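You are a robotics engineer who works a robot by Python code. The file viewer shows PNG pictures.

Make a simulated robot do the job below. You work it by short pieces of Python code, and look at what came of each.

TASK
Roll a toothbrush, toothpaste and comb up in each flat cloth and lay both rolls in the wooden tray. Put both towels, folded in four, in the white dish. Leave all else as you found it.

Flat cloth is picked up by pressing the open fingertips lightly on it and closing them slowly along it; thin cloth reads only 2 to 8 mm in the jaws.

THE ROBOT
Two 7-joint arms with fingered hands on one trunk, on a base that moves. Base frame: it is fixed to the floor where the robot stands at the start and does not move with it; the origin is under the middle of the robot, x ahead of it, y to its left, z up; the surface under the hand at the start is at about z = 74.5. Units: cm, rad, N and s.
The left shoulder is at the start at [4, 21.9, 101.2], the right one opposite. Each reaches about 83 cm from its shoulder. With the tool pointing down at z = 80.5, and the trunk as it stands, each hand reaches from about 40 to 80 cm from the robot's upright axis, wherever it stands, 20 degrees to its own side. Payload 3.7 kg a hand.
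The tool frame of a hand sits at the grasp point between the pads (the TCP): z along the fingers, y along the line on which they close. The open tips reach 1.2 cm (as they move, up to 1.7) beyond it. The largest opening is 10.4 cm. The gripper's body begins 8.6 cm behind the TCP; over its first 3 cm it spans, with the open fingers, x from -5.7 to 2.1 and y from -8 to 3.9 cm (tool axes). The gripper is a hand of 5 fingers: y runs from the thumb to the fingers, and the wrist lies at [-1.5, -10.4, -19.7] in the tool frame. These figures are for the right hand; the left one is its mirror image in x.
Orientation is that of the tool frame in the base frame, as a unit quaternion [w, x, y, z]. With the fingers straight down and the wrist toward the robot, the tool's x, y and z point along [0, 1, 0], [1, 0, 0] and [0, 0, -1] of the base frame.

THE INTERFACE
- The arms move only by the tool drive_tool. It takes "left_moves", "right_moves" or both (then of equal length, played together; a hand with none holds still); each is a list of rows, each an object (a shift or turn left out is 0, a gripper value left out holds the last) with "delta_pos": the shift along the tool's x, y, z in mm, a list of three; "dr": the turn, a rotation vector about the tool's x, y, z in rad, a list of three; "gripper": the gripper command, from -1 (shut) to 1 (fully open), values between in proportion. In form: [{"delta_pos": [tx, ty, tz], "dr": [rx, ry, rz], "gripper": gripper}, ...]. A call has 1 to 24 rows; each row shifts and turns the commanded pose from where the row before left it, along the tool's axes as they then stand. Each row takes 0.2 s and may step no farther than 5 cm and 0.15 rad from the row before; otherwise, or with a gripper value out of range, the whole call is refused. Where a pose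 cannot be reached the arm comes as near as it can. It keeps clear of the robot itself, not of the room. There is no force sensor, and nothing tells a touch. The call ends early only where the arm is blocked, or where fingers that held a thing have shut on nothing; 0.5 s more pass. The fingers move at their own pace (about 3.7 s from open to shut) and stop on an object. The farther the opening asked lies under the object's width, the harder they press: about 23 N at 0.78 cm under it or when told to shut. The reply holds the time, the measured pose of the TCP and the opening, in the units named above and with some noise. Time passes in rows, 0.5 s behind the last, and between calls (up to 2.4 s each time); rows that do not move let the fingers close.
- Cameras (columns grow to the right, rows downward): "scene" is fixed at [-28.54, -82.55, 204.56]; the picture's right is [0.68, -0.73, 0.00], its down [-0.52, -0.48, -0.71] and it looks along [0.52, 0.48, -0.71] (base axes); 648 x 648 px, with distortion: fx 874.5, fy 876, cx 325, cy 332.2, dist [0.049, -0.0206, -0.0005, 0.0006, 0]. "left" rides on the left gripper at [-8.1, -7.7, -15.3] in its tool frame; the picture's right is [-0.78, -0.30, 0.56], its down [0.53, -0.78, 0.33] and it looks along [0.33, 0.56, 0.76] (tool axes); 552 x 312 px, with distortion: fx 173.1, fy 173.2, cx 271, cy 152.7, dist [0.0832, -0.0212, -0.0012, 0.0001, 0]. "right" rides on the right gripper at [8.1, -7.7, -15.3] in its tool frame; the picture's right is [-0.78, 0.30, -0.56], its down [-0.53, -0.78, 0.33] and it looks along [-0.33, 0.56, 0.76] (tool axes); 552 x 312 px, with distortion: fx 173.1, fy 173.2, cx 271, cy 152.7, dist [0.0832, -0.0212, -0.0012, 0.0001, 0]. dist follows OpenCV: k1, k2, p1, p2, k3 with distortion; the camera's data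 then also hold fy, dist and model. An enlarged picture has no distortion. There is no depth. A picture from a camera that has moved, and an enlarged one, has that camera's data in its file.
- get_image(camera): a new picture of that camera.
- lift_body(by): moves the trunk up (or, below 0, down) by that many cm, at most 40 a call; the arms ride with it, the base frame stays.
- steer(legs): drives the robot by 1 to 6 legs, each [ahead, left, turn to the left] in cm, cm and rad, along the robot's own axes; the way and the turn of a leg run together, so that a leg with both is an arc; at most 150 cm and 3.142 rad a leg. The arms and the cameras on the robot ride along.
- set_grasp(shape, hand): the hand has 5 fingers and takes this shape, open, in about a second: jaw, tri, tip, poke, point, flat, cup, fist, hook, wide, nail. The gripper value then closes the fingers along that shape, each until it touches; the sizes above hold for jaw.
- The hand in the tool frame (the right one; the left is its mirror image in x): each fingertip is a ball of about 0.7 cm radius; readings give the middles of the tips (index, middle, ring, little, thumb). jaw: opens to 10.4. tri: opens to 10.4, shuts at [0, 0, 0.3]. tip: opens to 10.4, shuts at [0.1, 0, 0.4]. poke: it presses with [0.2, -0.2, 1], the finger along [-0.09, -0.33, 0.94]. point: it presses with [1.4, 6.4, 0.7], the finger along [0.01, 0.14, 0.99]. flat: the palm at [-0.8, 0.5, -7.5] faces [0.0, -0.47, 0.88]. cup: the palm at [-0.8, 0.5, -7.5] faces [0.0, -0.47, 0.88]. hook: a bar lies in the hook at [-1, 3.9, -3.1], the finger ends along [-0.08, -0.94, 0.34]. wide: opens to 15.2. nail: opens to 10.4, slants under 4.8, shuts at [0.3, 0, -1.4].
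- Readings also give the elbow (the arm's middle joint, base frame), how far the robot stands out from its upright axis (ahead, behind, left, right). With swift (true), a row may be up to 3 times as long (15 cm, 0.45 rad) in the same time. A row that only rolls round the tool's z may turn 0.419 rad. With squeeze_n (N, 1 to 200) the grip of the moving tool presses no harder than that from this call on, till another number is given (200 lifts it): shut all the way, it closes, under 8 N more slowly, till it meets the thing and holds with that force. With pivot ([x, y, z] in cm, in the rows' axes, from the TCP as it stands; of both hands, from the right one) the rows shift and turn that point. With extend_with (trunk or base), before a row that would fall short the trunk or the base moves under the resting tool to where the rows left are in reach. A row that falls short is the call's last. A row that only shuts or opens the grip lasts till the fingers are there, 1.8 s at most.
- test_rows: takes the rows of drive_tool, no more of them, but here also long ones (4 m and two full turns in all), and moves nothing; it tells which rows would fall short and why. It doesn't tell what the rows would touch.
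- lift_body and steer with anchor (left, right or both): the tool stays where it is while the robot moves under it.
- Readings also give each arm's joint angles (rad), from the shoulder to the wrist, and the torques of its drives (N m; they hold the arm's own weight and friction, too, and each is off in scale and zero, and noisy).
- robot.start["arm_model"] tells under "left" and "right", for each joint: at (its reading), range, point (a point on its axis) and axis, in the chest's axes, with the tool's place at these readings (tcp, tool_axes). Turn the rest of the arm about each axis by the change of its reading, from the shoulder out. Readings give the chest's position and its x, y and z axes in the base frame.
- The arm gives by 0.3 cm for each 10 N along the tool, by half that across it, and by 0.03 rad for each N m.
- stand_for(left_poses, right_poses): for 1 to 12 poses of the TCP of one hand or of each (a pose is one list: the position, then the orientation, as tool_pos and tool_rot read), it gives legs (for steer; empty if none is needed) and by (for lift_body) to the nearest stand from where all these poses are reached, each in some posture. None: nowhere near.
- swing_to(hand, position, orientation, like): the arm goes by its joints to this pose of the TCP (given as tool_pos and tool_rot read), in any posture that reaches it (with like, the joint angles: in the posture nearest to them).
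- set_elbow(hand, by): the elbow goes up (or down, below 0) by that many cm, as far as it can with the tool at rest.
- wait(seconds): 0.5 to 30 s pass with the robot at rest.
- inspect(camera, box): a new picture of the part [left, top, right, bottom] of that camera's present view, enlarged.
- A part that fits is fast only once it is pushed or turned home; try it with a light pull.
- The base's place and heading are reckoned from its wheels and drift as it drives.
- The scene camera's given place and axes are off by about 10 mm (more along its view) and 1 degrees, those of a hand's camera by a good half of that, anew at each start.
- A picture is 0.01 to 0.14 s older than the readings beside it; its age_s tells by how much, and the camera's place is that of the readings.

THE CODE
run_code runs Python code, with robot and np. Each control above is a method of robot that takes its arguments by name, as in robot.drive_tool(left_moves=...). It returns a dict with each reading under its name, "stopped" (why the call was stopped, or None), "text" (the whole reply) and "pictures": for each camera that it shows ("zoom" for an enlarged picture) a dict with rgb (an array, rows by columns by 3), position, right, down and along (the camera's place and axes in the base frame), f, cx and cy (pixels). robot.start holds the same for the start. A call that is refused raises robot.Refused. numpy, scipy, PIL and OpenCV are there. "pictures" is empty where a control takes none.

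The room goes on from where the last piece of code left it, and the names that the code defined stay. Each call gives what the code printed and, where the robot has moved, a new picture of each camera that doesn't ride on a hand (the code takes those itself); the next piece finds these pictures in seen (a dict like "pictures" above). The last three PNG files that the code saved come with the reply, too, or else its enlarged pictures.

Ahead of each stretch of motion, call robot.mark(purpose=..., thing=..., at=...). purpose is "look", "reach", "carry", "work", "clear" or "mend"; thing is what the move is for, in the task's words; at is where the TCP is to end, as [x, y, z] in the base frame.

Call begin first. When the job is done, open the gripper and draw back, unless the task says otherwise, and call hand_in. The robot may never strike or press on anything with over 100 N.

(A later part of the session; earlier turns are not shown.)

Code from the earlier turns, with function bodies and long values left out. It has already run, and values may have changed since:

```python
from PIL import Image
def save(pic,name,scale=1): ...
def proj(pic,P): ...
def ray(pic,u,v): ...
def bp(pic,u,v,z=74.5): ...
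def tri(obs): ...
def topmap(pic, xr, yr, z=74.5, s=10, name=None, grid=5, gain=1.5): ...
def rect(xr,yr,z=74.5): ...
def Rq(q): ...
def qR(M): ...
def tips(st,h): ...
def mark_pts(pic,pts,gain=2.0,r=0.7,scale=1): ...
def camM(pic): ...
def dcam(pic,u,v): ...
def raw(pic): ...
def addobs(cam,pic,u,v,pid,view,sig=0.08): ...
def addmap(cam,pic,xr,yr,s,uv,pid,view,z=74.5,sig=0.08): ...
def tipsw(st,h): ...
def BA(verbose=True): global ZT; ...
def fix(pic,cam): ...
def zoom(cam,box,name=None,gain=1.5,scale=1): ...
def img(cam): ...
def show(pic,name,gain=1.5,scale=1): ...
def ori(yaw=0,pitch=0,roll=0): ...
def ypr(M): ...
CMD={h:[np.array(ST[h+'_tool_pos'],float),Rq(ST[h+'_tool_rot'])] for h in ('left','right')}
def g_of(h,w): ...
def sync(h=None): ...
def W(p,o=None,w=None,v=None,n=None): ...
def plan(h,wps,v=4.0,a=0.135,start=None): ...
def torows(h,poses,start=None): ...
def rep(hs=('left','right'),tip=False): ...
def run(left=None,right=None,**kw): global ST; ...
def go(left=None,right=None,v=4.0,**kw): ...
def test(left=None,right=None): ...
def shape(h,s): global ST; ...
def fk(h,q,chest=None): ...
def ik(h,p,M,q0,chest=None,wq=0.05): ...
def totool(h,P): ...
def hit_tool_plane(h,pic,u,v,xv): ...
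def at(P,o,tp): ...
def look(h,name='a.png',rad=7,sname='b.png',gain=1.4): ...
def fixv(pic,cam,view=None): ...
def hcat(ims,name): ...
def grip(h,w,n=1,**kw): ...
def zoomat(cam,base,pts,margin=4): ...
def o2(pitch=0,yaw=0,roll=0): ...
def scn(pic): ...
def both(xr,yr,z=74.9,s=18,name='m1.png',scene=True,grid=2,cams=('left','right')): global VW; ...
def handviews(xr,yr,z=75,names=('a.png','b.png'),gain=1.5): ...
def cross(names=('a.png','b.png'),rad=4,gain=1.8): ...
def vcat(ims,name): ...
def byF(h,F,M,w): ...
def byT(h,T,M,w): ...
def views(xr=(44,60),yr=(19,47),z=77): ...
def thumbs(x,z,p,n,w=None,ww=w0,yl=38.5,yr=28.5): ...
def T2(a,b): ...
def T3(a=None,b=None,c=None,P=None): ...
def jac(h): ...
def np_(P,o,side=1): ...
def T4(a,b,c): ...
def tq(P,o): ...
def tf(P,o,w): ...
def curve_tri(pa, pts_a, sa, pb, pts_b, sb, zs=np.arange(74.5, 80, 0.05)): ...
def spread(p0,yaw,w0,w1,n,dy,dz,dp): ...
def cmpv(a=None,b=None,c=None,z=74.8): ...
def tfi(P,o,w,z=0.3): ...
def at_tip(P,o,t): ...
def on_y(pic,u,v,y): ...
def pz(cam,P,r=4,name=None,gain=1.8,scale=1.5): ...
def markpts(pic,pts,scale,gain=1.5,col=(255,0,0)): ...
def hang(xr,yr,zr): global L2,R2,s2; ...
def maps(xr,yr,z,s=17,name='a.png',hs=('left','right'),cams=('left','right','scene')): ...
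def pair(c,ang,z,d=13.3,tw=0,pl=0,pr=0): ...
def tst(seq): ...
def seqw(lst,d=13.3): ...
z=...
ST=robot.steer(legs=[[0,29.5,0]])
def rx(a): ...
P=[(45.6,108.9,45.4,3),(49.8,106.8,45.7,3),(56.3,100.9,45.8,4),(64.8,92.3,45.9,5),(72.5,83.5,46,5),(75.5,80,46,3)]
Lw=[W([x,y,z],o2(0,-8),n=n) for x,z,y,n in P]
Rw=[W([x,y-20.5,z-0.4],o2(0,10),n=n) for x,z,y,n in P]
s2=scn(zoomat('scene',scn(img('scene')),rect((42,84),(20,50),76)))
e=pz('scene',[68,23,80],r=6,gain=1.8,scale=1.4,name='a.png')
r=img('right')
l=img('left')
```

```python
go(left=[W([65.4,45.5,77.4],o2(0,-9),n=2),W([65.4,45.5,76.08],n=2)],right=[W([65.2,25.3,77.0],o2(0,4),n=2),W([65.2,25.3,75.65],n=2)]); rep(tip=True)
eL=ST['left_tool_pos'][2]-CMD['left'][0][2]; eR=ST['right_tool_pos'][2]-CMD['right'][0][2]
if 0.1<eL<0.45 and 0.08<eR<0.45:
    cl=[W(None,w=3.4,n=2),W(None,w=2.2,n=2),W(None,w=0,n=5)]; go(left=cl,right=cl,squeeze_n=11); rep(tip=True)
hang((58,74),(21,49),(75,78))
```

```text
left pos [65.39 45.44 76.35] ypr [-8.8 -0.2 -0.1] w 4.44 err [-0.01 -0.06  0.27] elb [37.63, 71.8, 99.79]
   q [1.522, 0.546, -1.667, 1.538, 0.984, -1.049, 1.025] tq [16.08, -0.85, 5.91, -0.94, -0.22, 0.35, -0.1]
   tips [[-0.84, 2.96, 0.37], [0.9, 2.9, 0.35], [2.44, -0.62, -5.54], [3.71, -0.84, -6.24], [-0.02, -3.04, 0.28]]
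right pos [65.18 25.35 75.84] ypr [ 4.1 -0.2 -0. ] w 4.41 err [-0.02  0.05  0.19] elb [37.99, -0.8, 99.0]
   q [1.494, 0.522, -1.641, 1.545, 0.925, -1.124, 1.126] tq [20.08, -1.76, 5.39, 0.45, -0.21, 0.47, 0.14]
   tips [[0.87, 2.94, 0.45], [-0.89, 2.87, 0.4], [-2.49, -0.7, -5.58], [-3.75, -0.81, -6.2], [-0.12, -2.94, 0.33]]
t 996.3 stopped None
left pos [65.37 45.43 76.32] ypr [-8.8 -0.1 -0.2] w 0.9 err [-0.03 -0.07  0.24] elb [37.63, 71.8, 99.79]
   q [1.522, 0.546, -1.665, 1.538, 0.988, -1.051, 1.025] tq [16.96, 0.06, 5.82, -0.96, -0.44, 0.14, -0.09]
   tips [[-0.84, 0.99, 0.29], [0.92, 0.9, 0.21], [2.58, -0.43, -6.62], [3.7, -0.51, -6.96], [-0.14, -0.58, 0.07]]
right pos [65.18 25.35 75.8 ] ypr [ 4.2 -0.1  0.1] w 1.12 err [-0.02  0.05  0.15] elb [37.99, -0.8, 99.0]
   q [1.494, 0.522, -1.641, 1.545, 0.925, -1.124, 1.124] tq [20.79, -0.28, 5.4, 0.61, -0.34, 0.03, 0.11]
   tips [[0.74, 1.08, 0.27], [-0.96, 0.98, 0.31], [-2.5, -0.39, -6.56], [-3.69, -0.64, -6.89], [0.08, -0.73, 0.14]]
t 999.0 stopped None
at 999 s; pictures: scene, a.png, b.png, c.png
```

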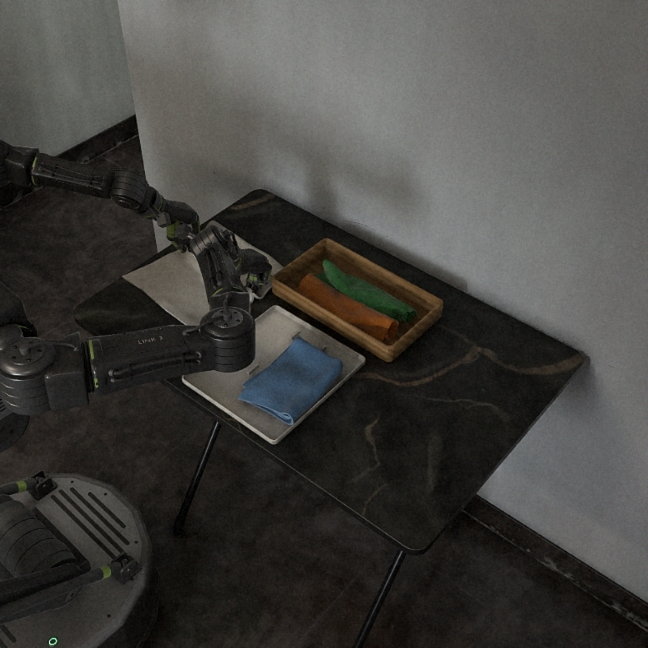

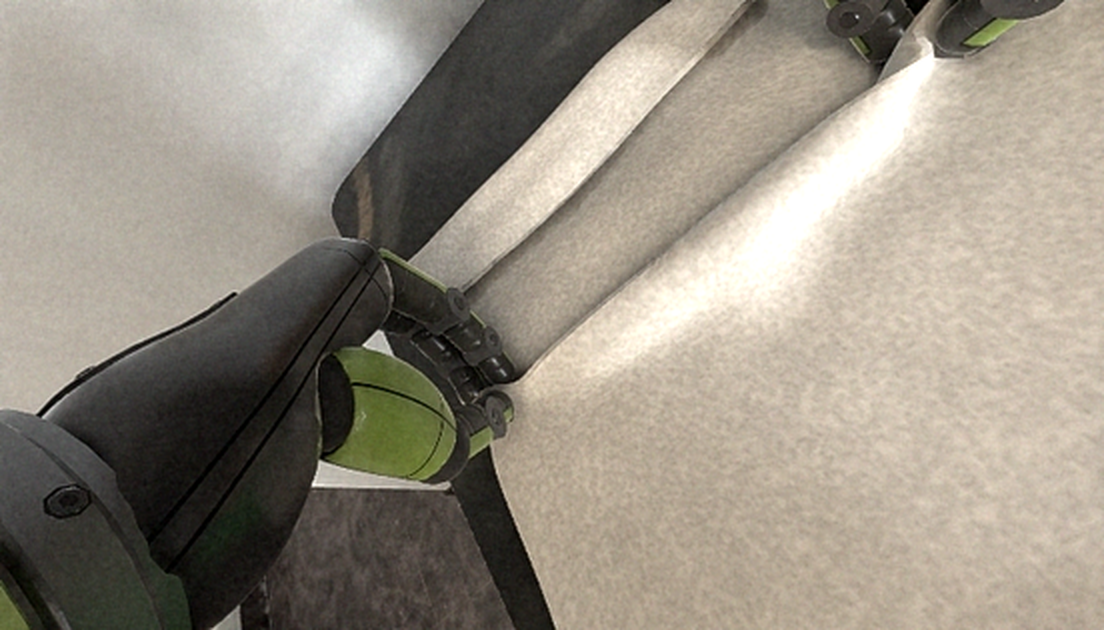

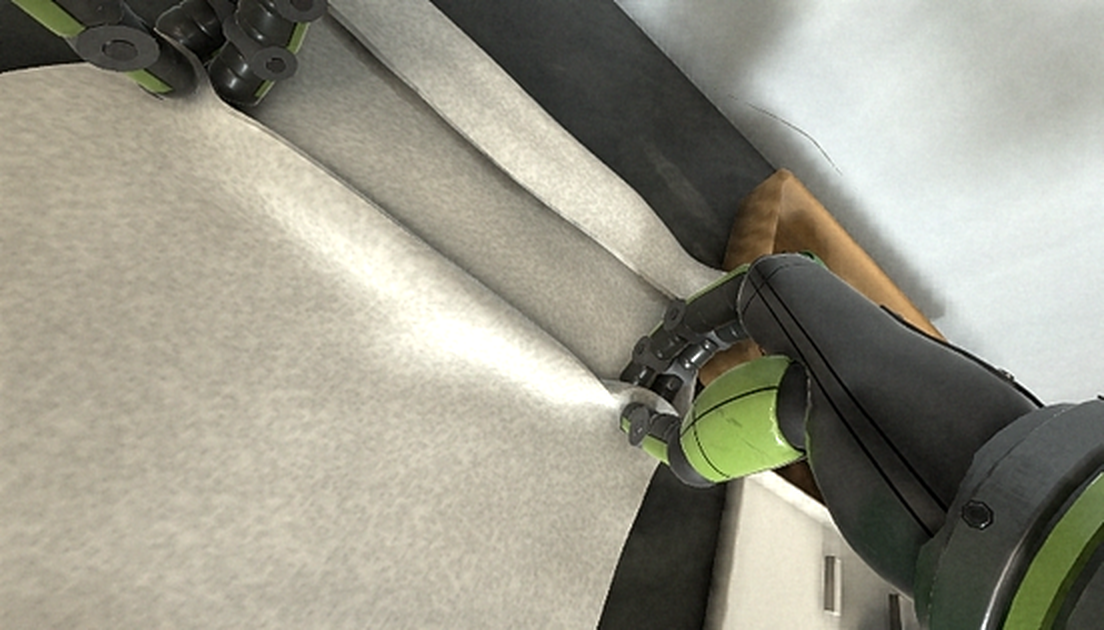

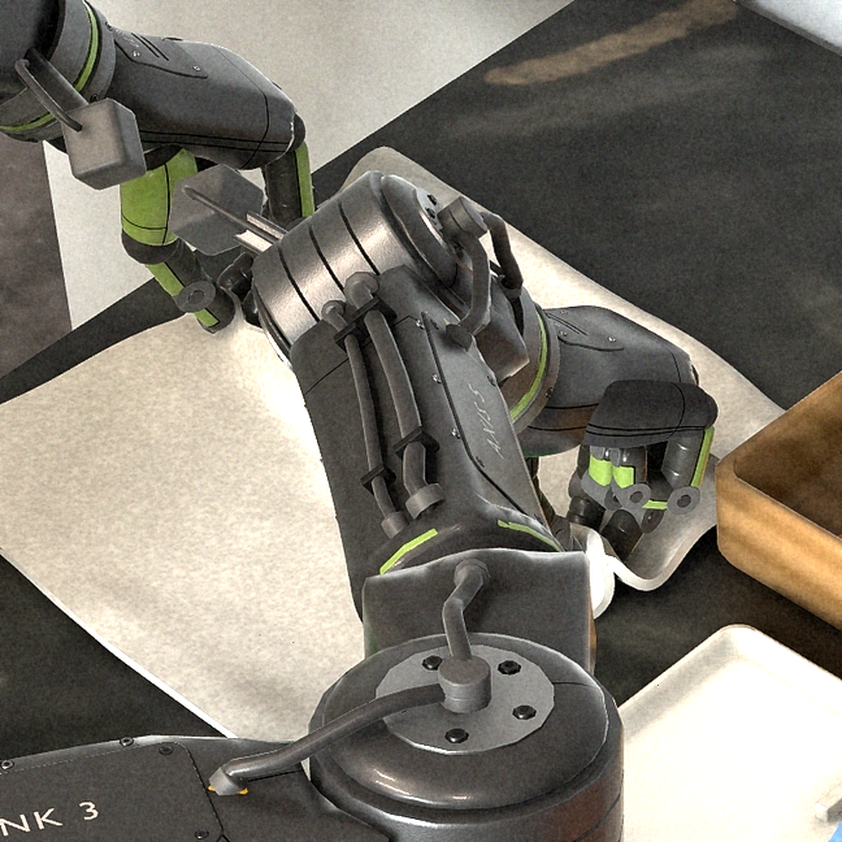

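```python
Lw=[W([65.3,45.4,79],n=2),W([63.5,45,89],o2(0,-8),n=5),W([56,44.3,96.5],n=4),W([44.5,44,96.5],n=6)]
Rw=[W([65.2,25.2,78.6],n=2),W([63.5,24.6,88.6],o2(0,6),n=5),W([56,23.8,96.1],n=4),W([44.5,23.5,96.1],n=6)]
test(Lw,Rw)
robot.mark(purpose='work',thing='grey towel',at=[44.5,44,96.5])
go(left=Lw,right=Rw); rep()
hang((40,50),(19,49),(77,96))
```

```text
every row is in reach
left fingertips at the last pose, as now bent (base frame): [[45.2, 43.0, 96.2], [45.5, 44.7, 96.3], [44.4, 46.5, 103.1], [44.5, 47.7, 103.5], [43.9, 43.9, 96.4]]
right fingertips at the last pose, as now bent (base frame): [[45.4, 24.4, 95.7], [45.5, 22.7, 95.7], [44.2, 21.0, 102.6], [44.2, 19.7, 103.0], [43.7, 23.5, 95.9]]
left pos [44.42 43.91 96.48] ypr [-7.9 -0.2  0.2] w 0.41 err [-0.08 -0.09 -0.02] elb [32.92, 75.71, 111.69]
   q [1.977, 0.691, -1.417, 2.225, 1.431, -1.602, 1.401] tq [12.55, -0.98, 5.6, -3.42, -0.8, 0.1, -0.05]
right pos [44.38 23.53 95.96] ypr [5.9 0.1 0.1] w 0.81 err [-0.12  0.03 -0.14] elb [32.01, -7.69, 109.79]
   q [1.918, 0.778, -1.363, 2.267, 1.414, -1.641, 1.375] tq [14.91, -1.83, 4.83, -1.87, -0.85, 0.26, 0.19]
t 1003.6 stopped None
at 1005 s; pictures: scene, a.png, b.png, c.png
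```

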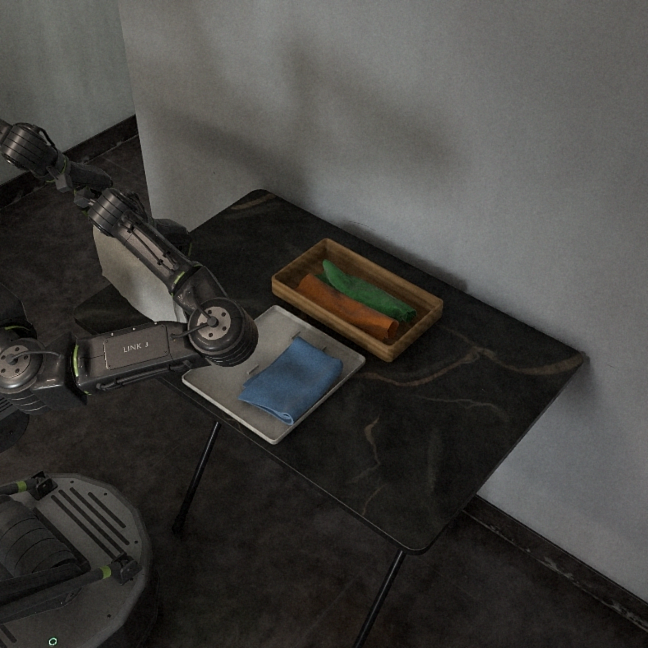

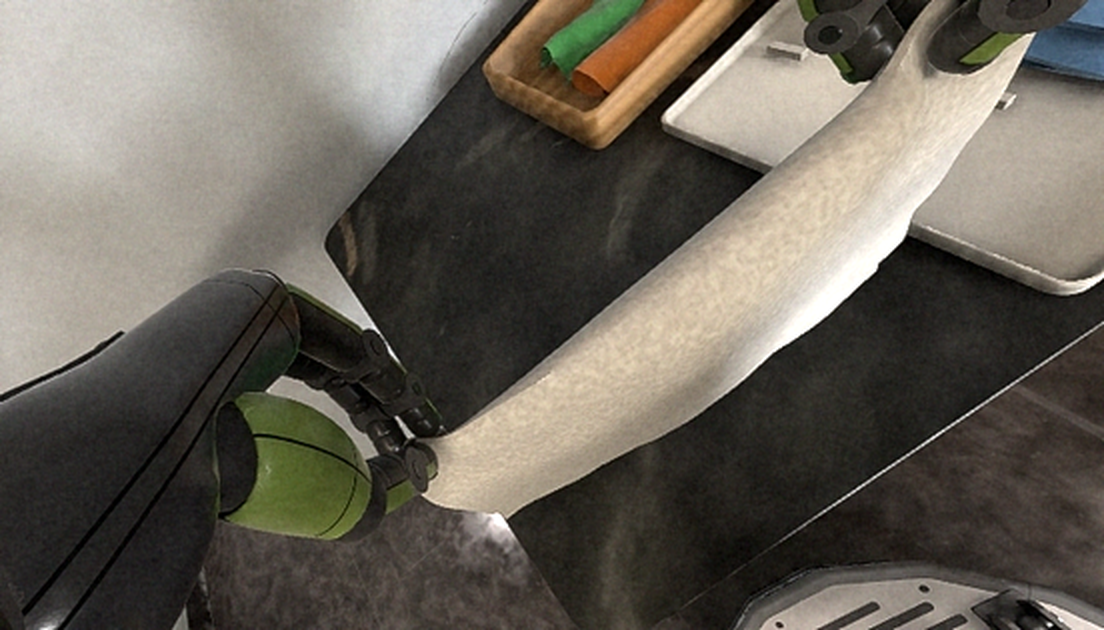

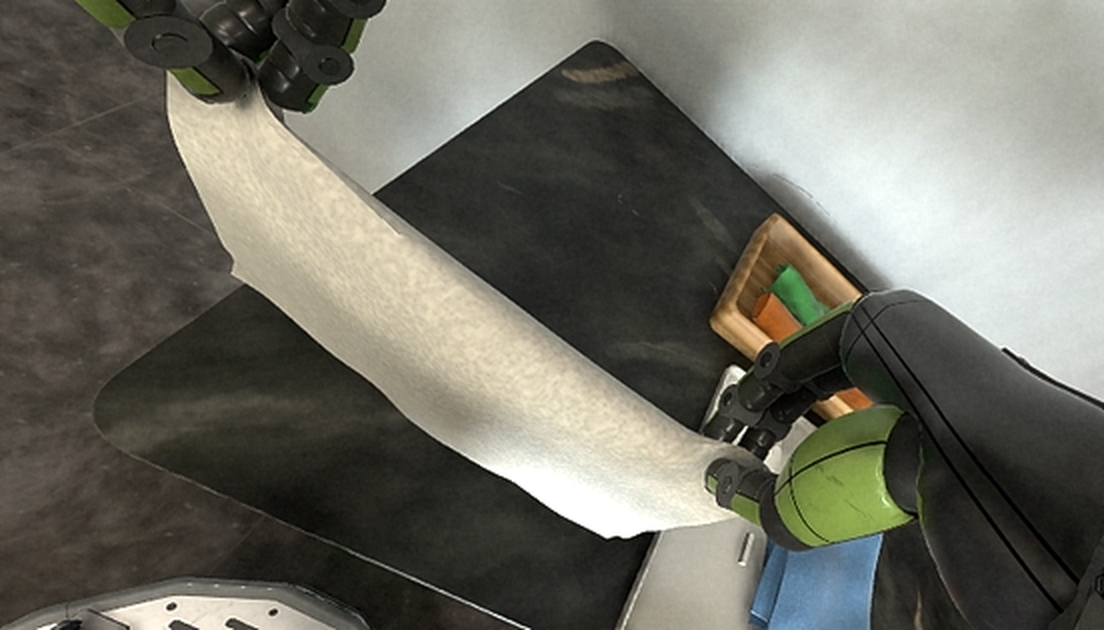

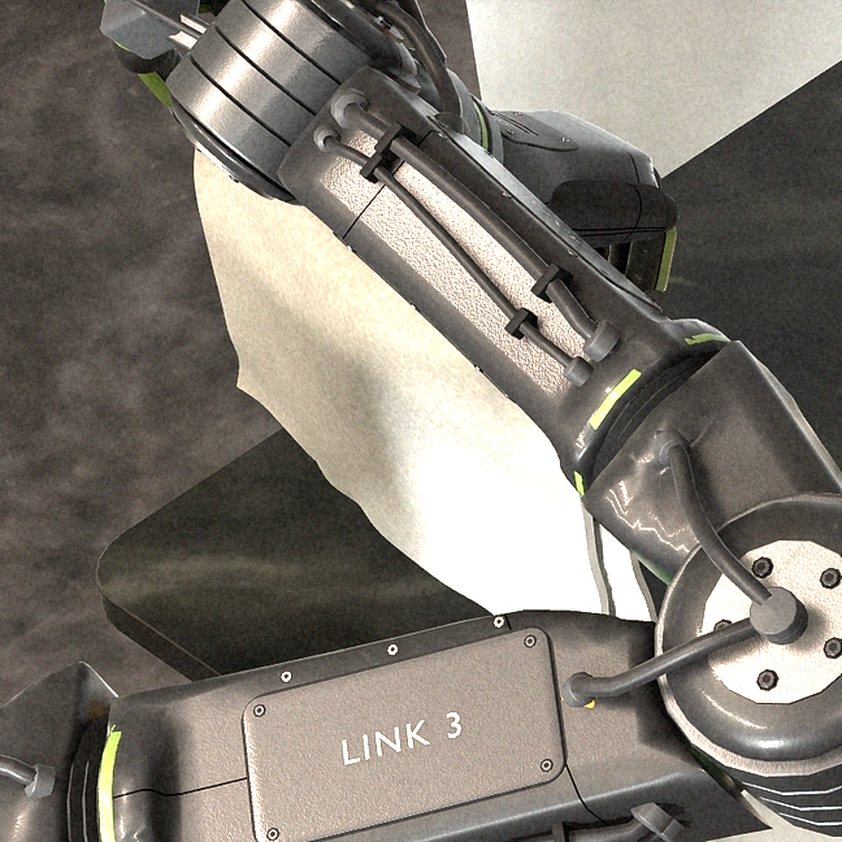

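```python
print(CMD)
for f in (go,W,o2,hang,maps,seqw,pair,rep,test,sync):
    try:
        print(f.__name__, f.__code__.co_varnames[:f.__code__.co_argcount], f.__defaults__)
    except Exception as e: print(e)
hang((30,70),(12,55),(72,100))
```

```text
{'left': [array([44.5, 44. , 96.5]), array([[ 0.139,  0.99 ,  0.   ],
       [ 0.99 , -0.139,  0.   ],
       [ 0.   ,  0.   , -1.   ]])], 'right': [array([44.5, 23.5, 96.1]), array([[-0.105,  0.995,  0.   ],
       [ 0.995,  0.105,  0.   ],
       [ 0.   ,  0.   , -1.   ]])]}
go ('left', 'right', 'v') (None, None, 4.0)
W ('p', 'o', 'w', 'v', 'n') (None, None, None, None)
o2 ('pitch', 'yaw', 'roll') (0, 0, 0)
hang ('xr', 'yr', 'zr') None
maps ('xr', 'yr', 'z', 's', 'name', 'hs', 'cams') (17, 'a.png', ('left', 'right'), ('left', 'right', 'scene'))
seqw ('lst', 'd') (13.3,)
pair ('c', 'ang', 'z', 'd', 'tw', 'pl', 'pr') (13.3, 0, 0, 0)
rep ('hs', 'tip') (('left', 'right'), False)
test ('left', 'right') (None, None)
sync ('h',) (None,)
at 1005 s; pictures: a.png, b.png, c.png
```

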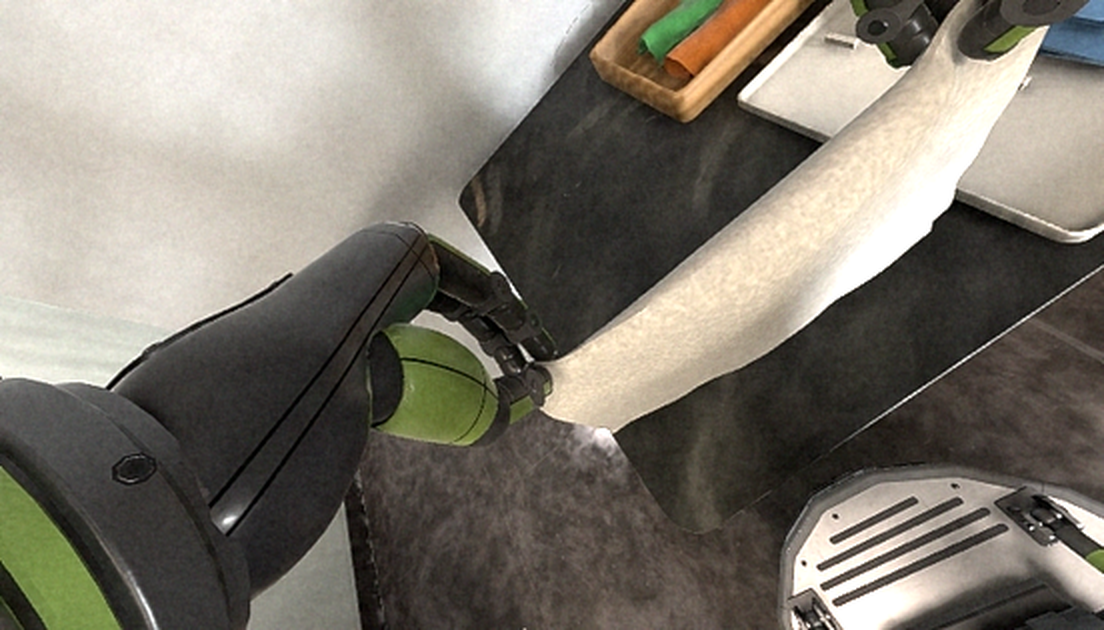

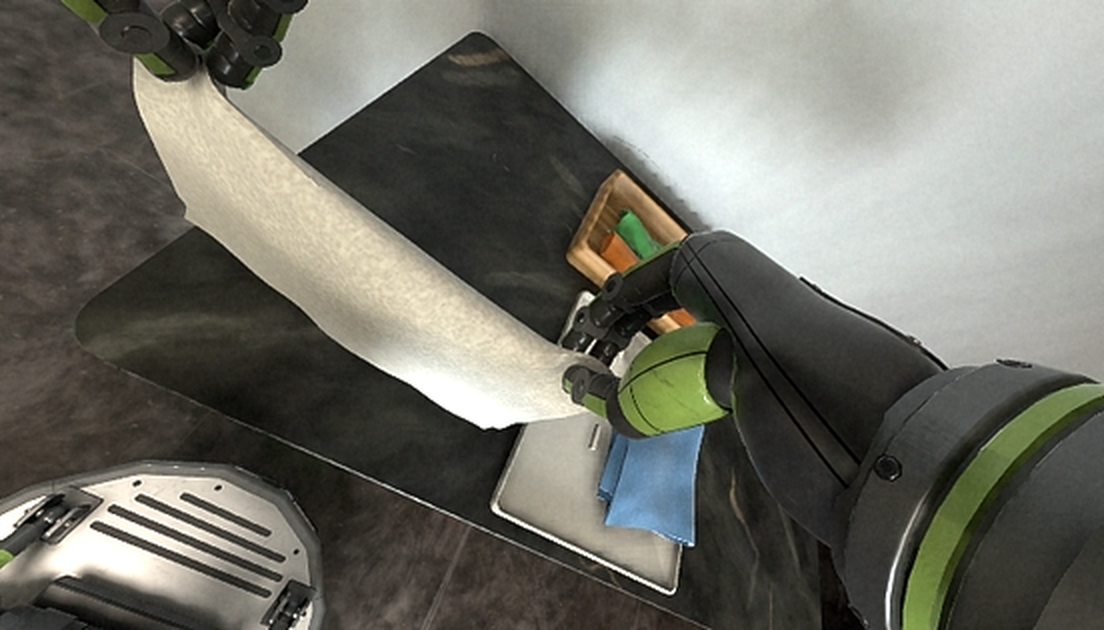

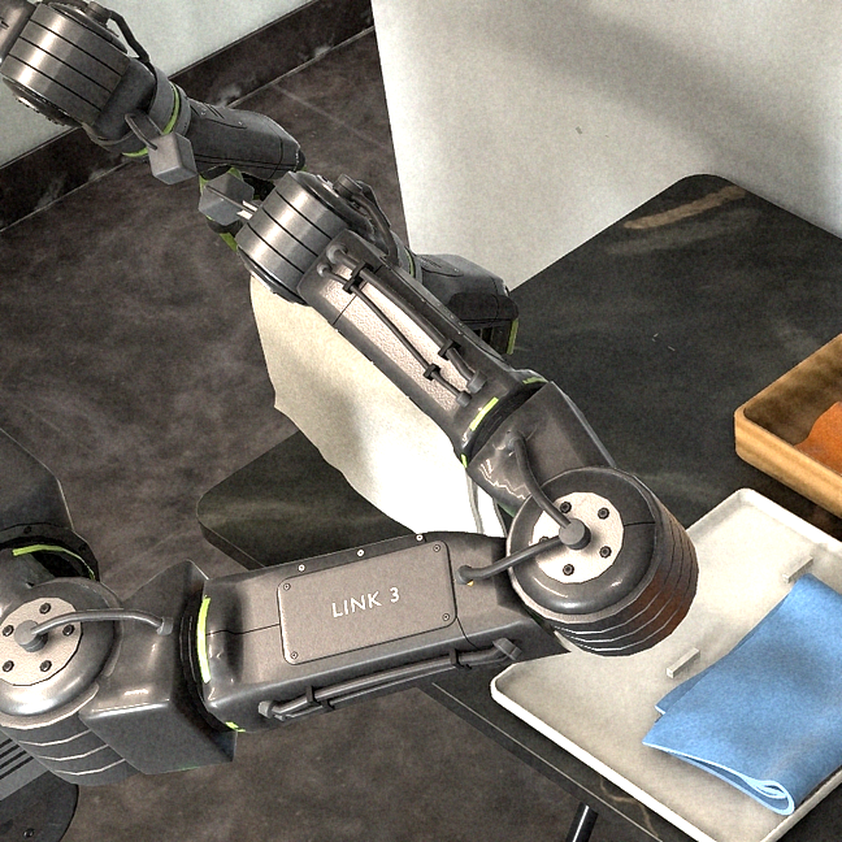

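```python
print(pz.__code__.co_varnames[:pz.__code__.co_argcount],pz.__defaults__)
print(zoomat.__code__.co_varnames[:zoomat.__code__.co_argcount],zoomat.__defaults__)
z=robot.inspect(camera='scene',box=[int(v) for v in (lambda p:[p[0]-45,p[1]-45,p[0]+45,p[1]+45])(proj(s2,np.array([45,22,85.])))])
from PIL import Image
Image.fromarray(z['pictures']['zoom']['rgb']).save('a.png')
```

```text
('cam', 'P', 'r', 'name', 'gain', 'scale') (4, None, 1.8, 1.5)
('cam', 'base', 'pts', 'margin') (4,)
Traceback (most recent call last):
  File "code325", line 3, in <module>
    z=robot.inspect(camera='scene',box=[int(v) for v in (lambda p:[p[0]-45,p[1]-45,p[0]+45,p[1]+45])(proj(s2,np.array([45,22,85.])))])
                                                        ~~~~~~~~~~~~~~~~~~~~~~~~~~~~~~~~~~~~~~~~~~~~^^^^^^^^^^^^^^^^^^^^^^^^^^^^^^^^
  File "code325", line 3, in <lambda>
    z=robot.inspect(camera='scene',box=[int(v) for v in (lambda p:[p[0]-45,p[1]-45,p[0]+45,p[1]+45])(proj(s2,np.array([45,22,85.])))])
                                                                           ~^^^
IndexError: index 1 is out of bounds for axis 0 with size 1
at 1005 s; pictures: none, as the robot has not moved
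```

```python
p=proj(s2,np.array([45,22,85.]))[0]; print(p)
z=robot.inspect(camera='scene',box=[int(v) for v in [p[0]-45,p[1]-45,p[0]+45,p[1]+45]])
from PIL import Image
a=z['pictures']['zoom']['rgb']; print(a.shape)
Image.fromarray(np.clip((a/255.)**2.2*255,0,255).astype('uint8')).save('a.png')
```

```text
[376.974 396.763]
(648, 648, 3)
at 1005 s; pictures: a.png
```

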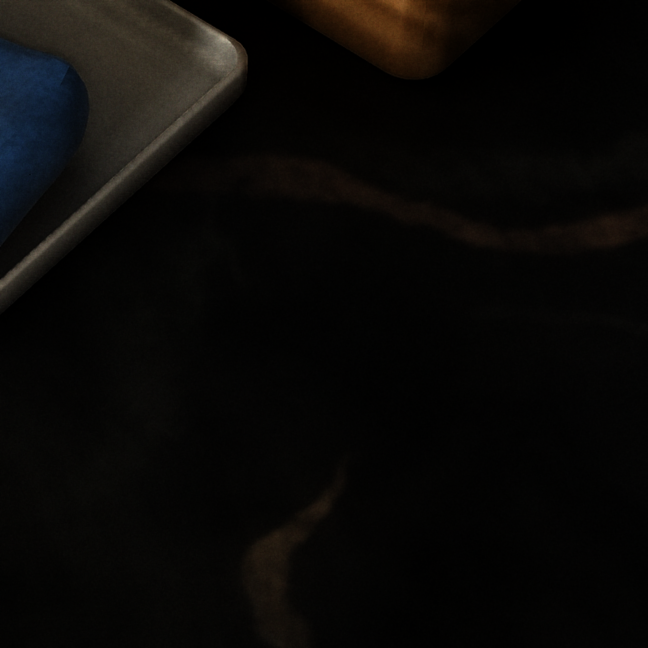

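```python
s=scn() if scn.__code__.co_argcount==0 else None
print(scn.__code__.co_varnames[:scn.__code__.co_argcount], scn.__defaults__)
S=robot.get_image(camera='scene')['pictures']['scene']
p=proj(S,np.array([45,22,85.]))[0]; print(p)
z=robot.inspect(camera='scene',box=[int(v) for v in [p[0]-55,p[1]-55,p[0]+55,p[1]+55]])
a=z['pictures']['zoom']['rgb']; print(a.shape)
Image.fromarray(np.clip((a/255.)**2.2*255,0,255).astype('uint8')).save('a.png')
```

```text
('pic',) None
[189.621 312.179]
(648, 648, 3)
at 1005 s; pictures: a.png
```

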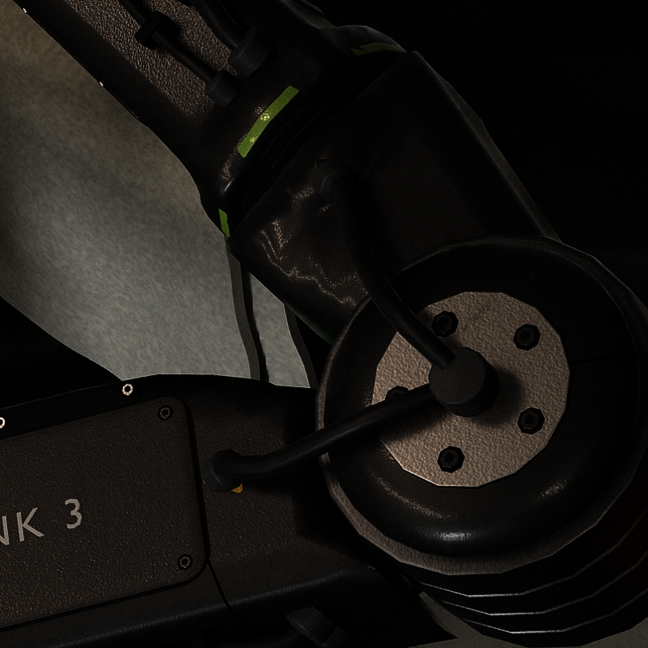

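```python
robot.mark(purpose='work',thing='grey towel, first fold',at=[56,33.7,85])
pts=[(45,92.6,0,3),(48,91,0,2),(51.5,89.3,0,2),(55,86,5,3)]
Lw=[W((x,44,z),o2(p,-8),None,None,n) for x,z,p,n in pts]
Rw=[W((x,23.5,z-0.4),o2(p,6),None,None,n) for x,z,p,n in pts]
print(test(Lw,Rw))
print(test(Lw+[W((61,44,77.8),o2(20,-8))],Rw+[W((61,23.5,77.4),o2(20,6))]))
```

```text
every row is in reach
left fingertips at the last pose, as now bent (base frame): [[55.7, 43.0, 85.5], [55.9, 44.8, 85.6], [55.5, 46.5, 92.6], [55.6, 47.7, 93.0], [54.4, 44.0, 85.9]]
right fingertips at the last pose, as now bent (base frame): [[55.8, 24.5, 85.0], [56.0, 22.7, 85.1], [55.4, 21.0, 92.1], [55.3, 19.8, 92.5], [54.2, 23.6, 85.5]]
None
every row is in reach
left fingertips at the last pose, as now bent (base frame): [[61.6, 42.9, 77.2], [61.8, 44.7, 77.2], [63.2, 46.5, 84.0], [63.4, 47.7, 84.4], [60.4, 44.0, 77.8]]
right fingertips at the last pose, as now bent (base frame): [[61.7, 24.5, 76.7], [61.9, 22.7, 76.7], [63.1, 21.0, 83.6], [63.1, 19.8, 84.0], [60.3, 23.6, 77.5]]
None
at 1005 s; pictures: scene
```

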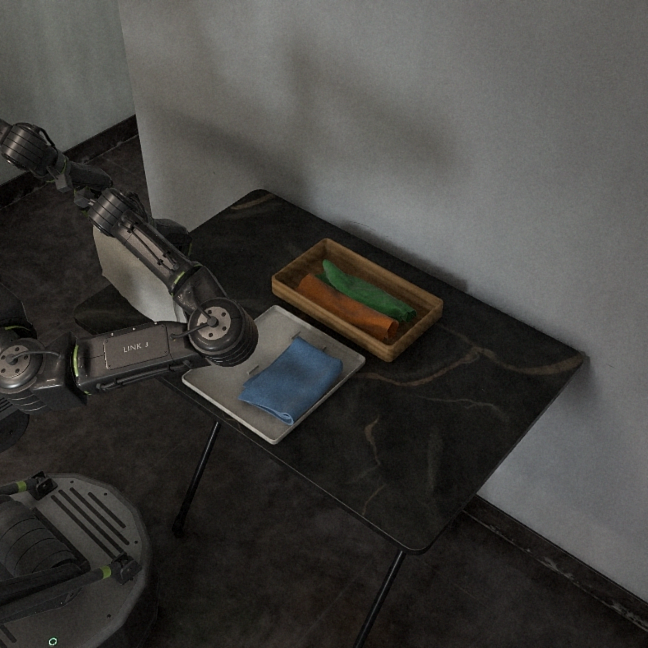

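```python
r=go(left=Lw,right=Rw)
rep()
hang((35,70),(12,55),(72,95))
```

```text
left pos [54.88 43.92 85.94] ypr [-8.   4.9 -0.6] w 0.4 err [-0.12 -0.08 -0.06] elb [35.89, 74.3, 105.39]
   q [1.726, 0.635, -1.585, 1.909, 1.203, -1.365, 1.187] tq [16.42, 0.2, 6.89, -1.5, -0.75, 0.2, -0.01]
right pos [54.87 23.58 85.54] ypr [6.  5.  0.7] w 0.8 err [-0.13  0.08 -0.06] elb [34.71, -6.02, 104.4]
   q [1.691, 0.712, -1.555, 1.941, 1.185, -1.381, 1.168] tq [19.29, -0.56, 6.71, 0.08, -0.72, 0.41, 0.2]
t 1007.3 stopped None
at 1007 s; pictures: scene, a.png, b.png, c.png
```

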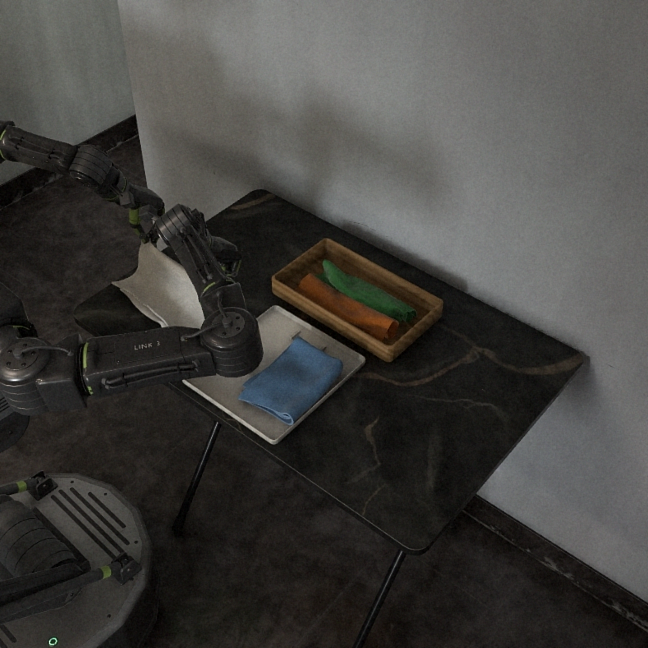

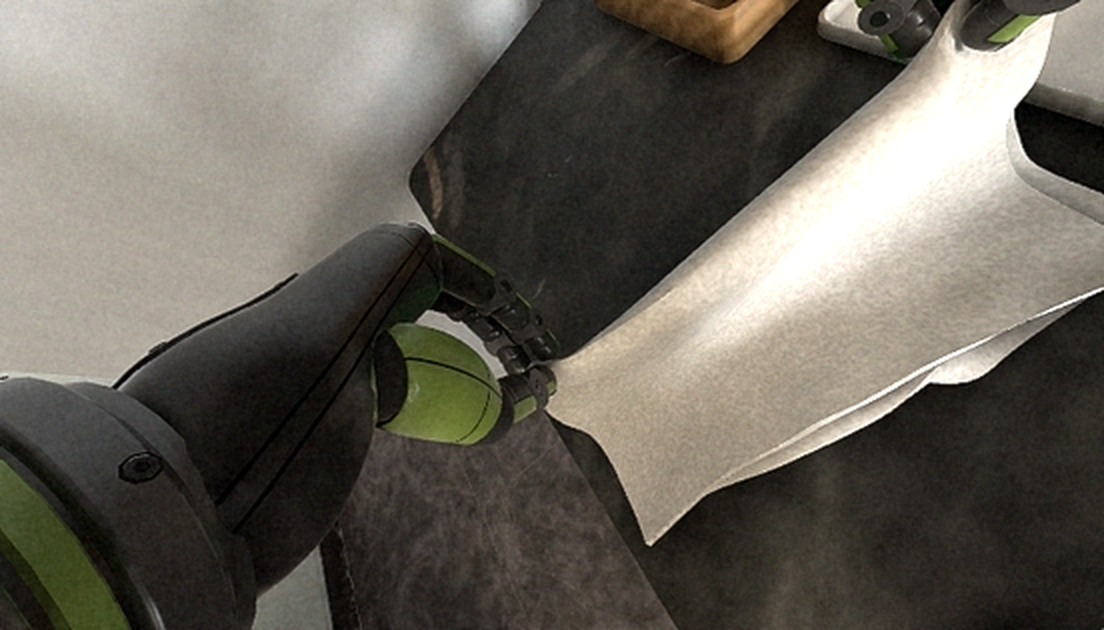

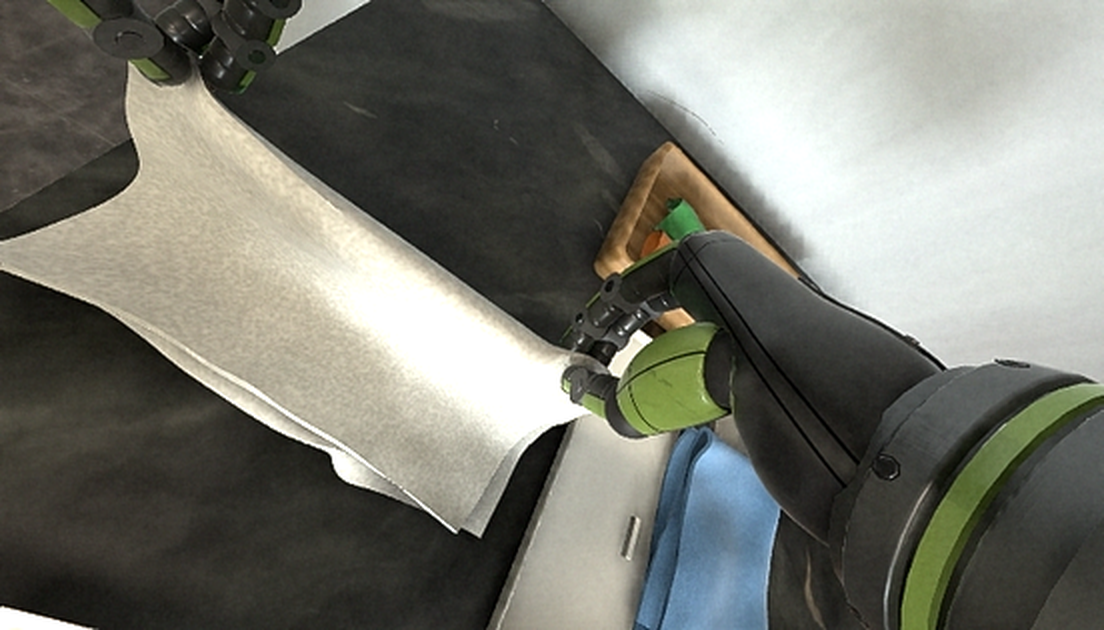

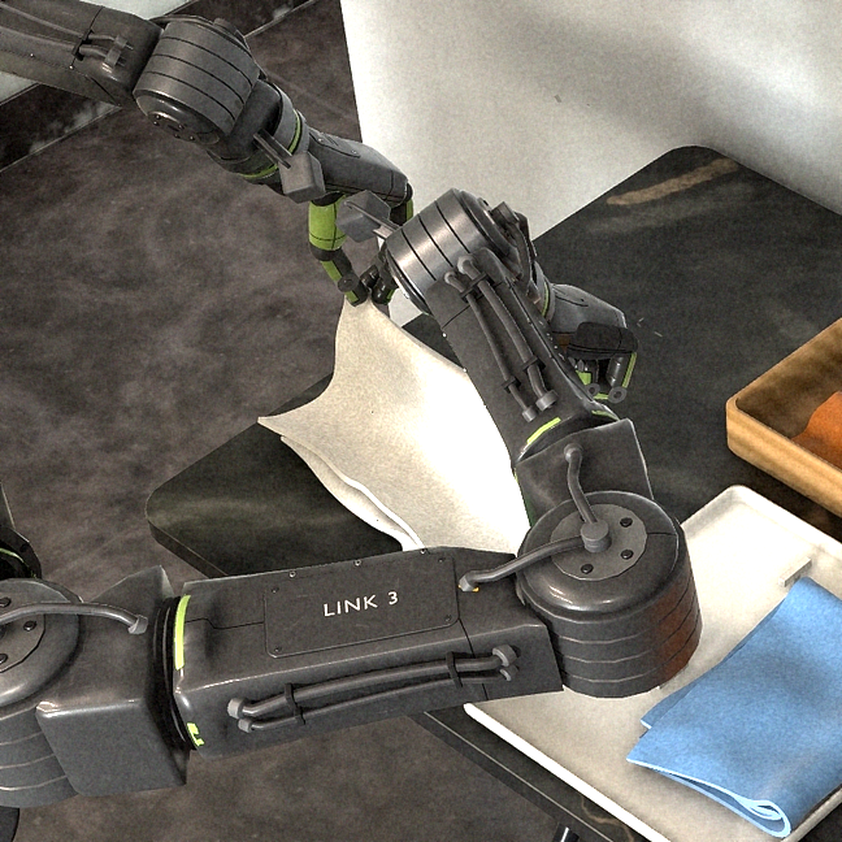

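```python
maps((34,66),(14,52),75.3,17,'a.png')
```

```text
at 1007 s; pictures: a.png
```

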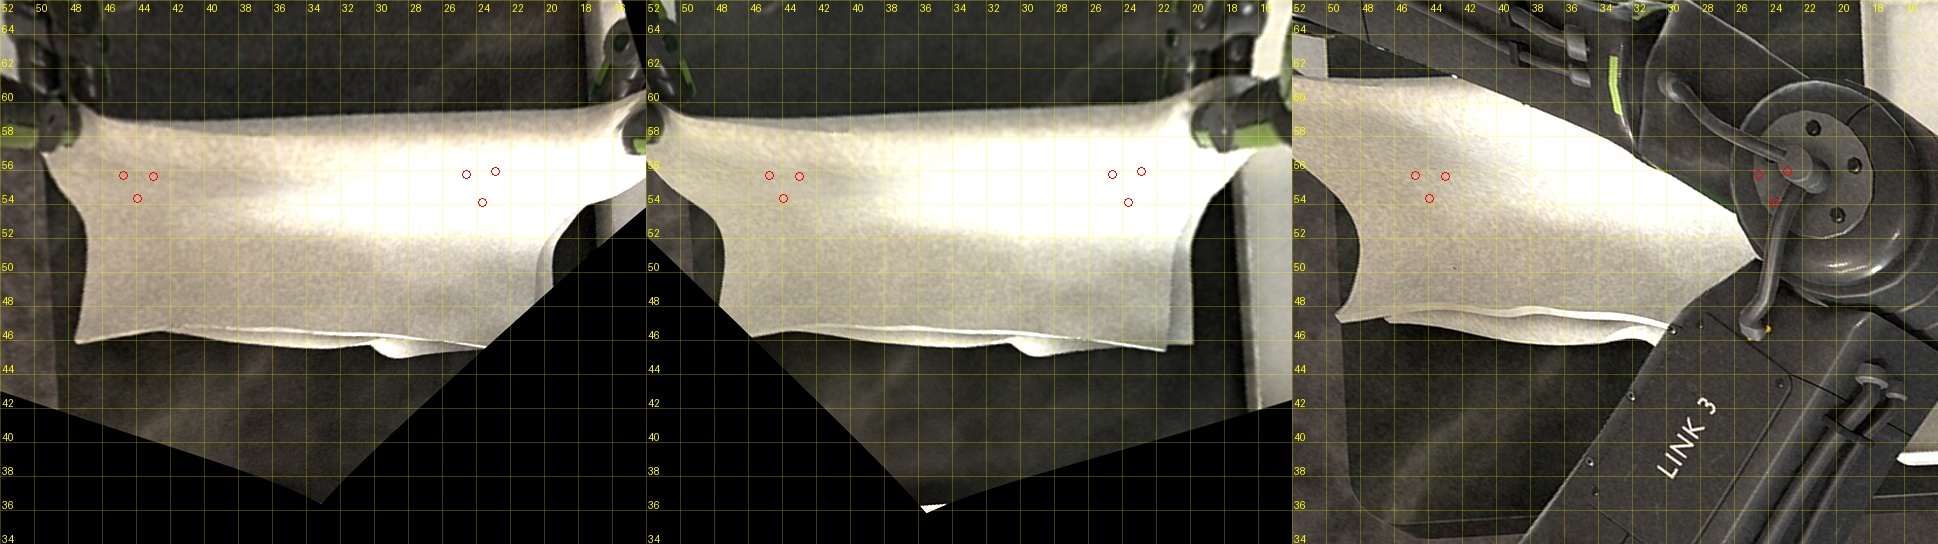

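```python
def gam(a,g=1.6): return np.clip((a/255.)**g*255,0,255).astype('uint8')
out=[]
for cam in ('left','right','scene'):
    P=robot.get_image(camera=cam)['pictures'][cam]
    c=np.array([46,33,75.3])
    if cam=='scene': P=scn(P)
    pts=proj(P,np.array([[43,24,75.3],[49,24,75.3],[43,46,75.3],[49,46,75.3]]))
    x0,y0=pts.min(0); x1,y1=pts.max(0)
    H,Wd=P['rgb'].shape[:2]
    box=[int(max(0,x0)),int(max(0,y0)),int(min(Wd,x1)),int(min(H,y1))]
    a=robot.inspect(camera=cam,box=box)['pictures']['zoom']['rgb']
    print(box,a.shape,a.max())
    im=Image.fromarray(a); im=im.resize((1100,int(1100*a.shape[0]/a.shape[1])),Image.LANCZOS); im.save({'left':'a.png','right':'b.png','scene':'c.png'}[cam])
```

```text
[318, 131, 552, 290] (315, 552, 3) 255
[0, 119, 211, 282] (315, 552, 3) 240
[105, 285, 194, 349] (648, 648, 3) 255
at 1007 s; pictures: a.png, b.png, c.png
```

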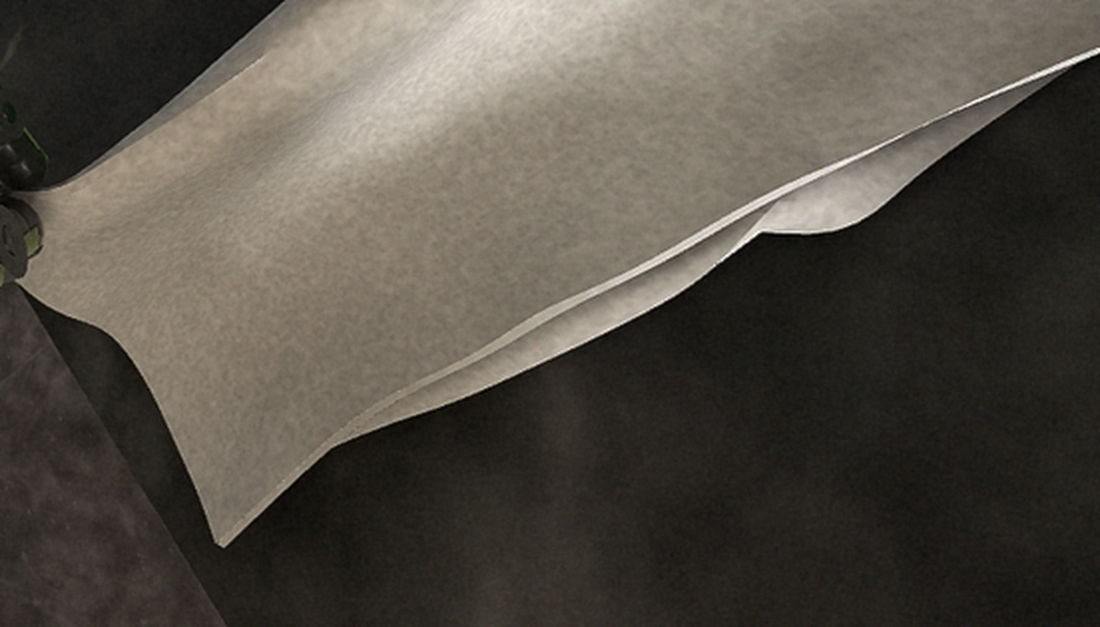

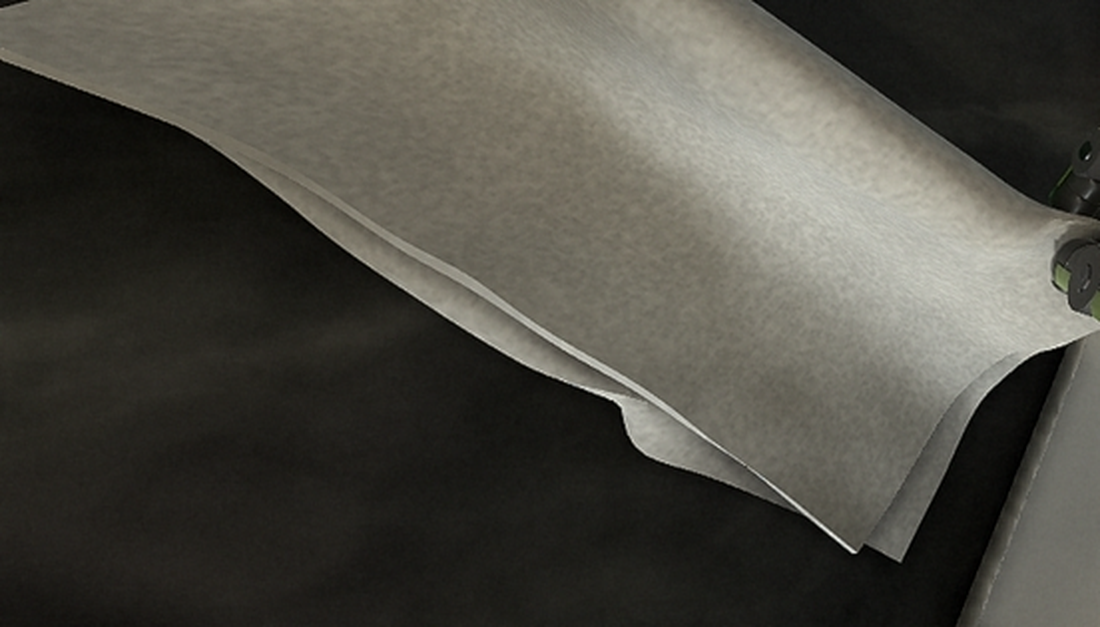

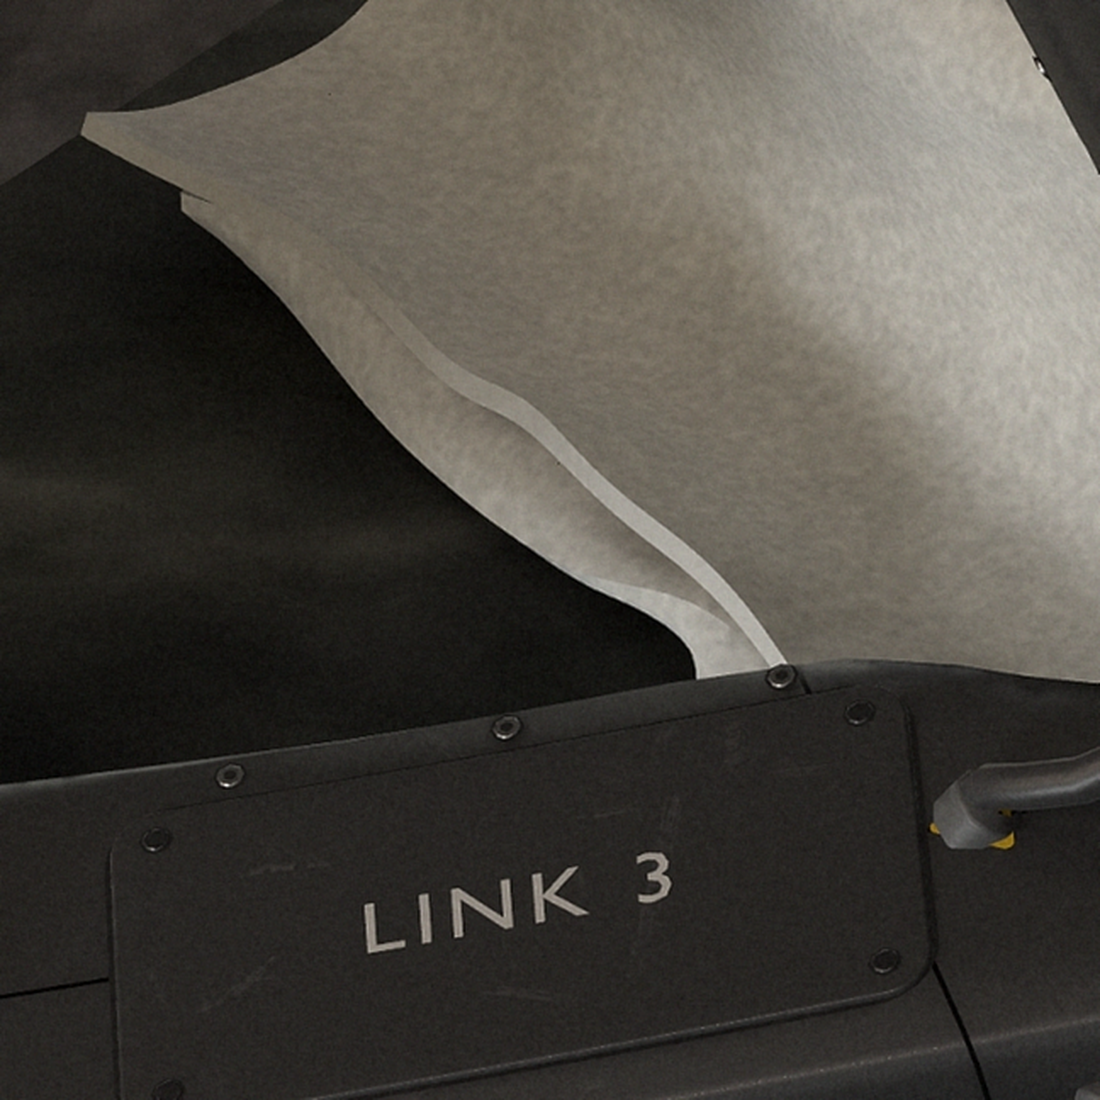

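```python
robot.mark(purpose='work',thing='grey towel, first fold',at=[62,33.7,77.6])
pts=[(58,83,10,2),(60.5,80,16,2),(62,77.7,20,2)]
Lw=[W((x,44,z),o2(p,-8),None,None,n) for x,z,p,n in pts]
Rw=[W((x,23.5,z-0.4),o2(p,6),None,None,n) for x,z,p,n in pts]
r=go(left=Lw,right=Rw)
rep()
maps((38,70),(14,52),75.3,17,'a.png')
```

```text
left pos [62.01 43.96 77.68] ypr [-8.5 19.6 -3. ] w 0.39 err [ 0.01 -0.04 -0.02] elb [39.12, 68.6, 101.11]
   q [1.566, 0.435, -1.613, 1.332, 1.393, -1.274, 0.805] tq [18.68, -0.22, 6.71, -1.04, -0.25, 0.3, -0.09]
right pos [61.91 23.57 77.19] ypr [ 6.4 19.7  2.4] w 0.8 err [-0.09  0.07 -0.11] elb [38.29, -0.2, 100.31]
   q [1.532, 0.501, -1.574, 1.37, 1.351, -1.3, 0.808] tq [23.29, -1.02, 6.24, 0.73, -0.28, 0.39, 0.19]
t 1009.5 stopped None
at 1010 s; pictures: scene, a.png
```

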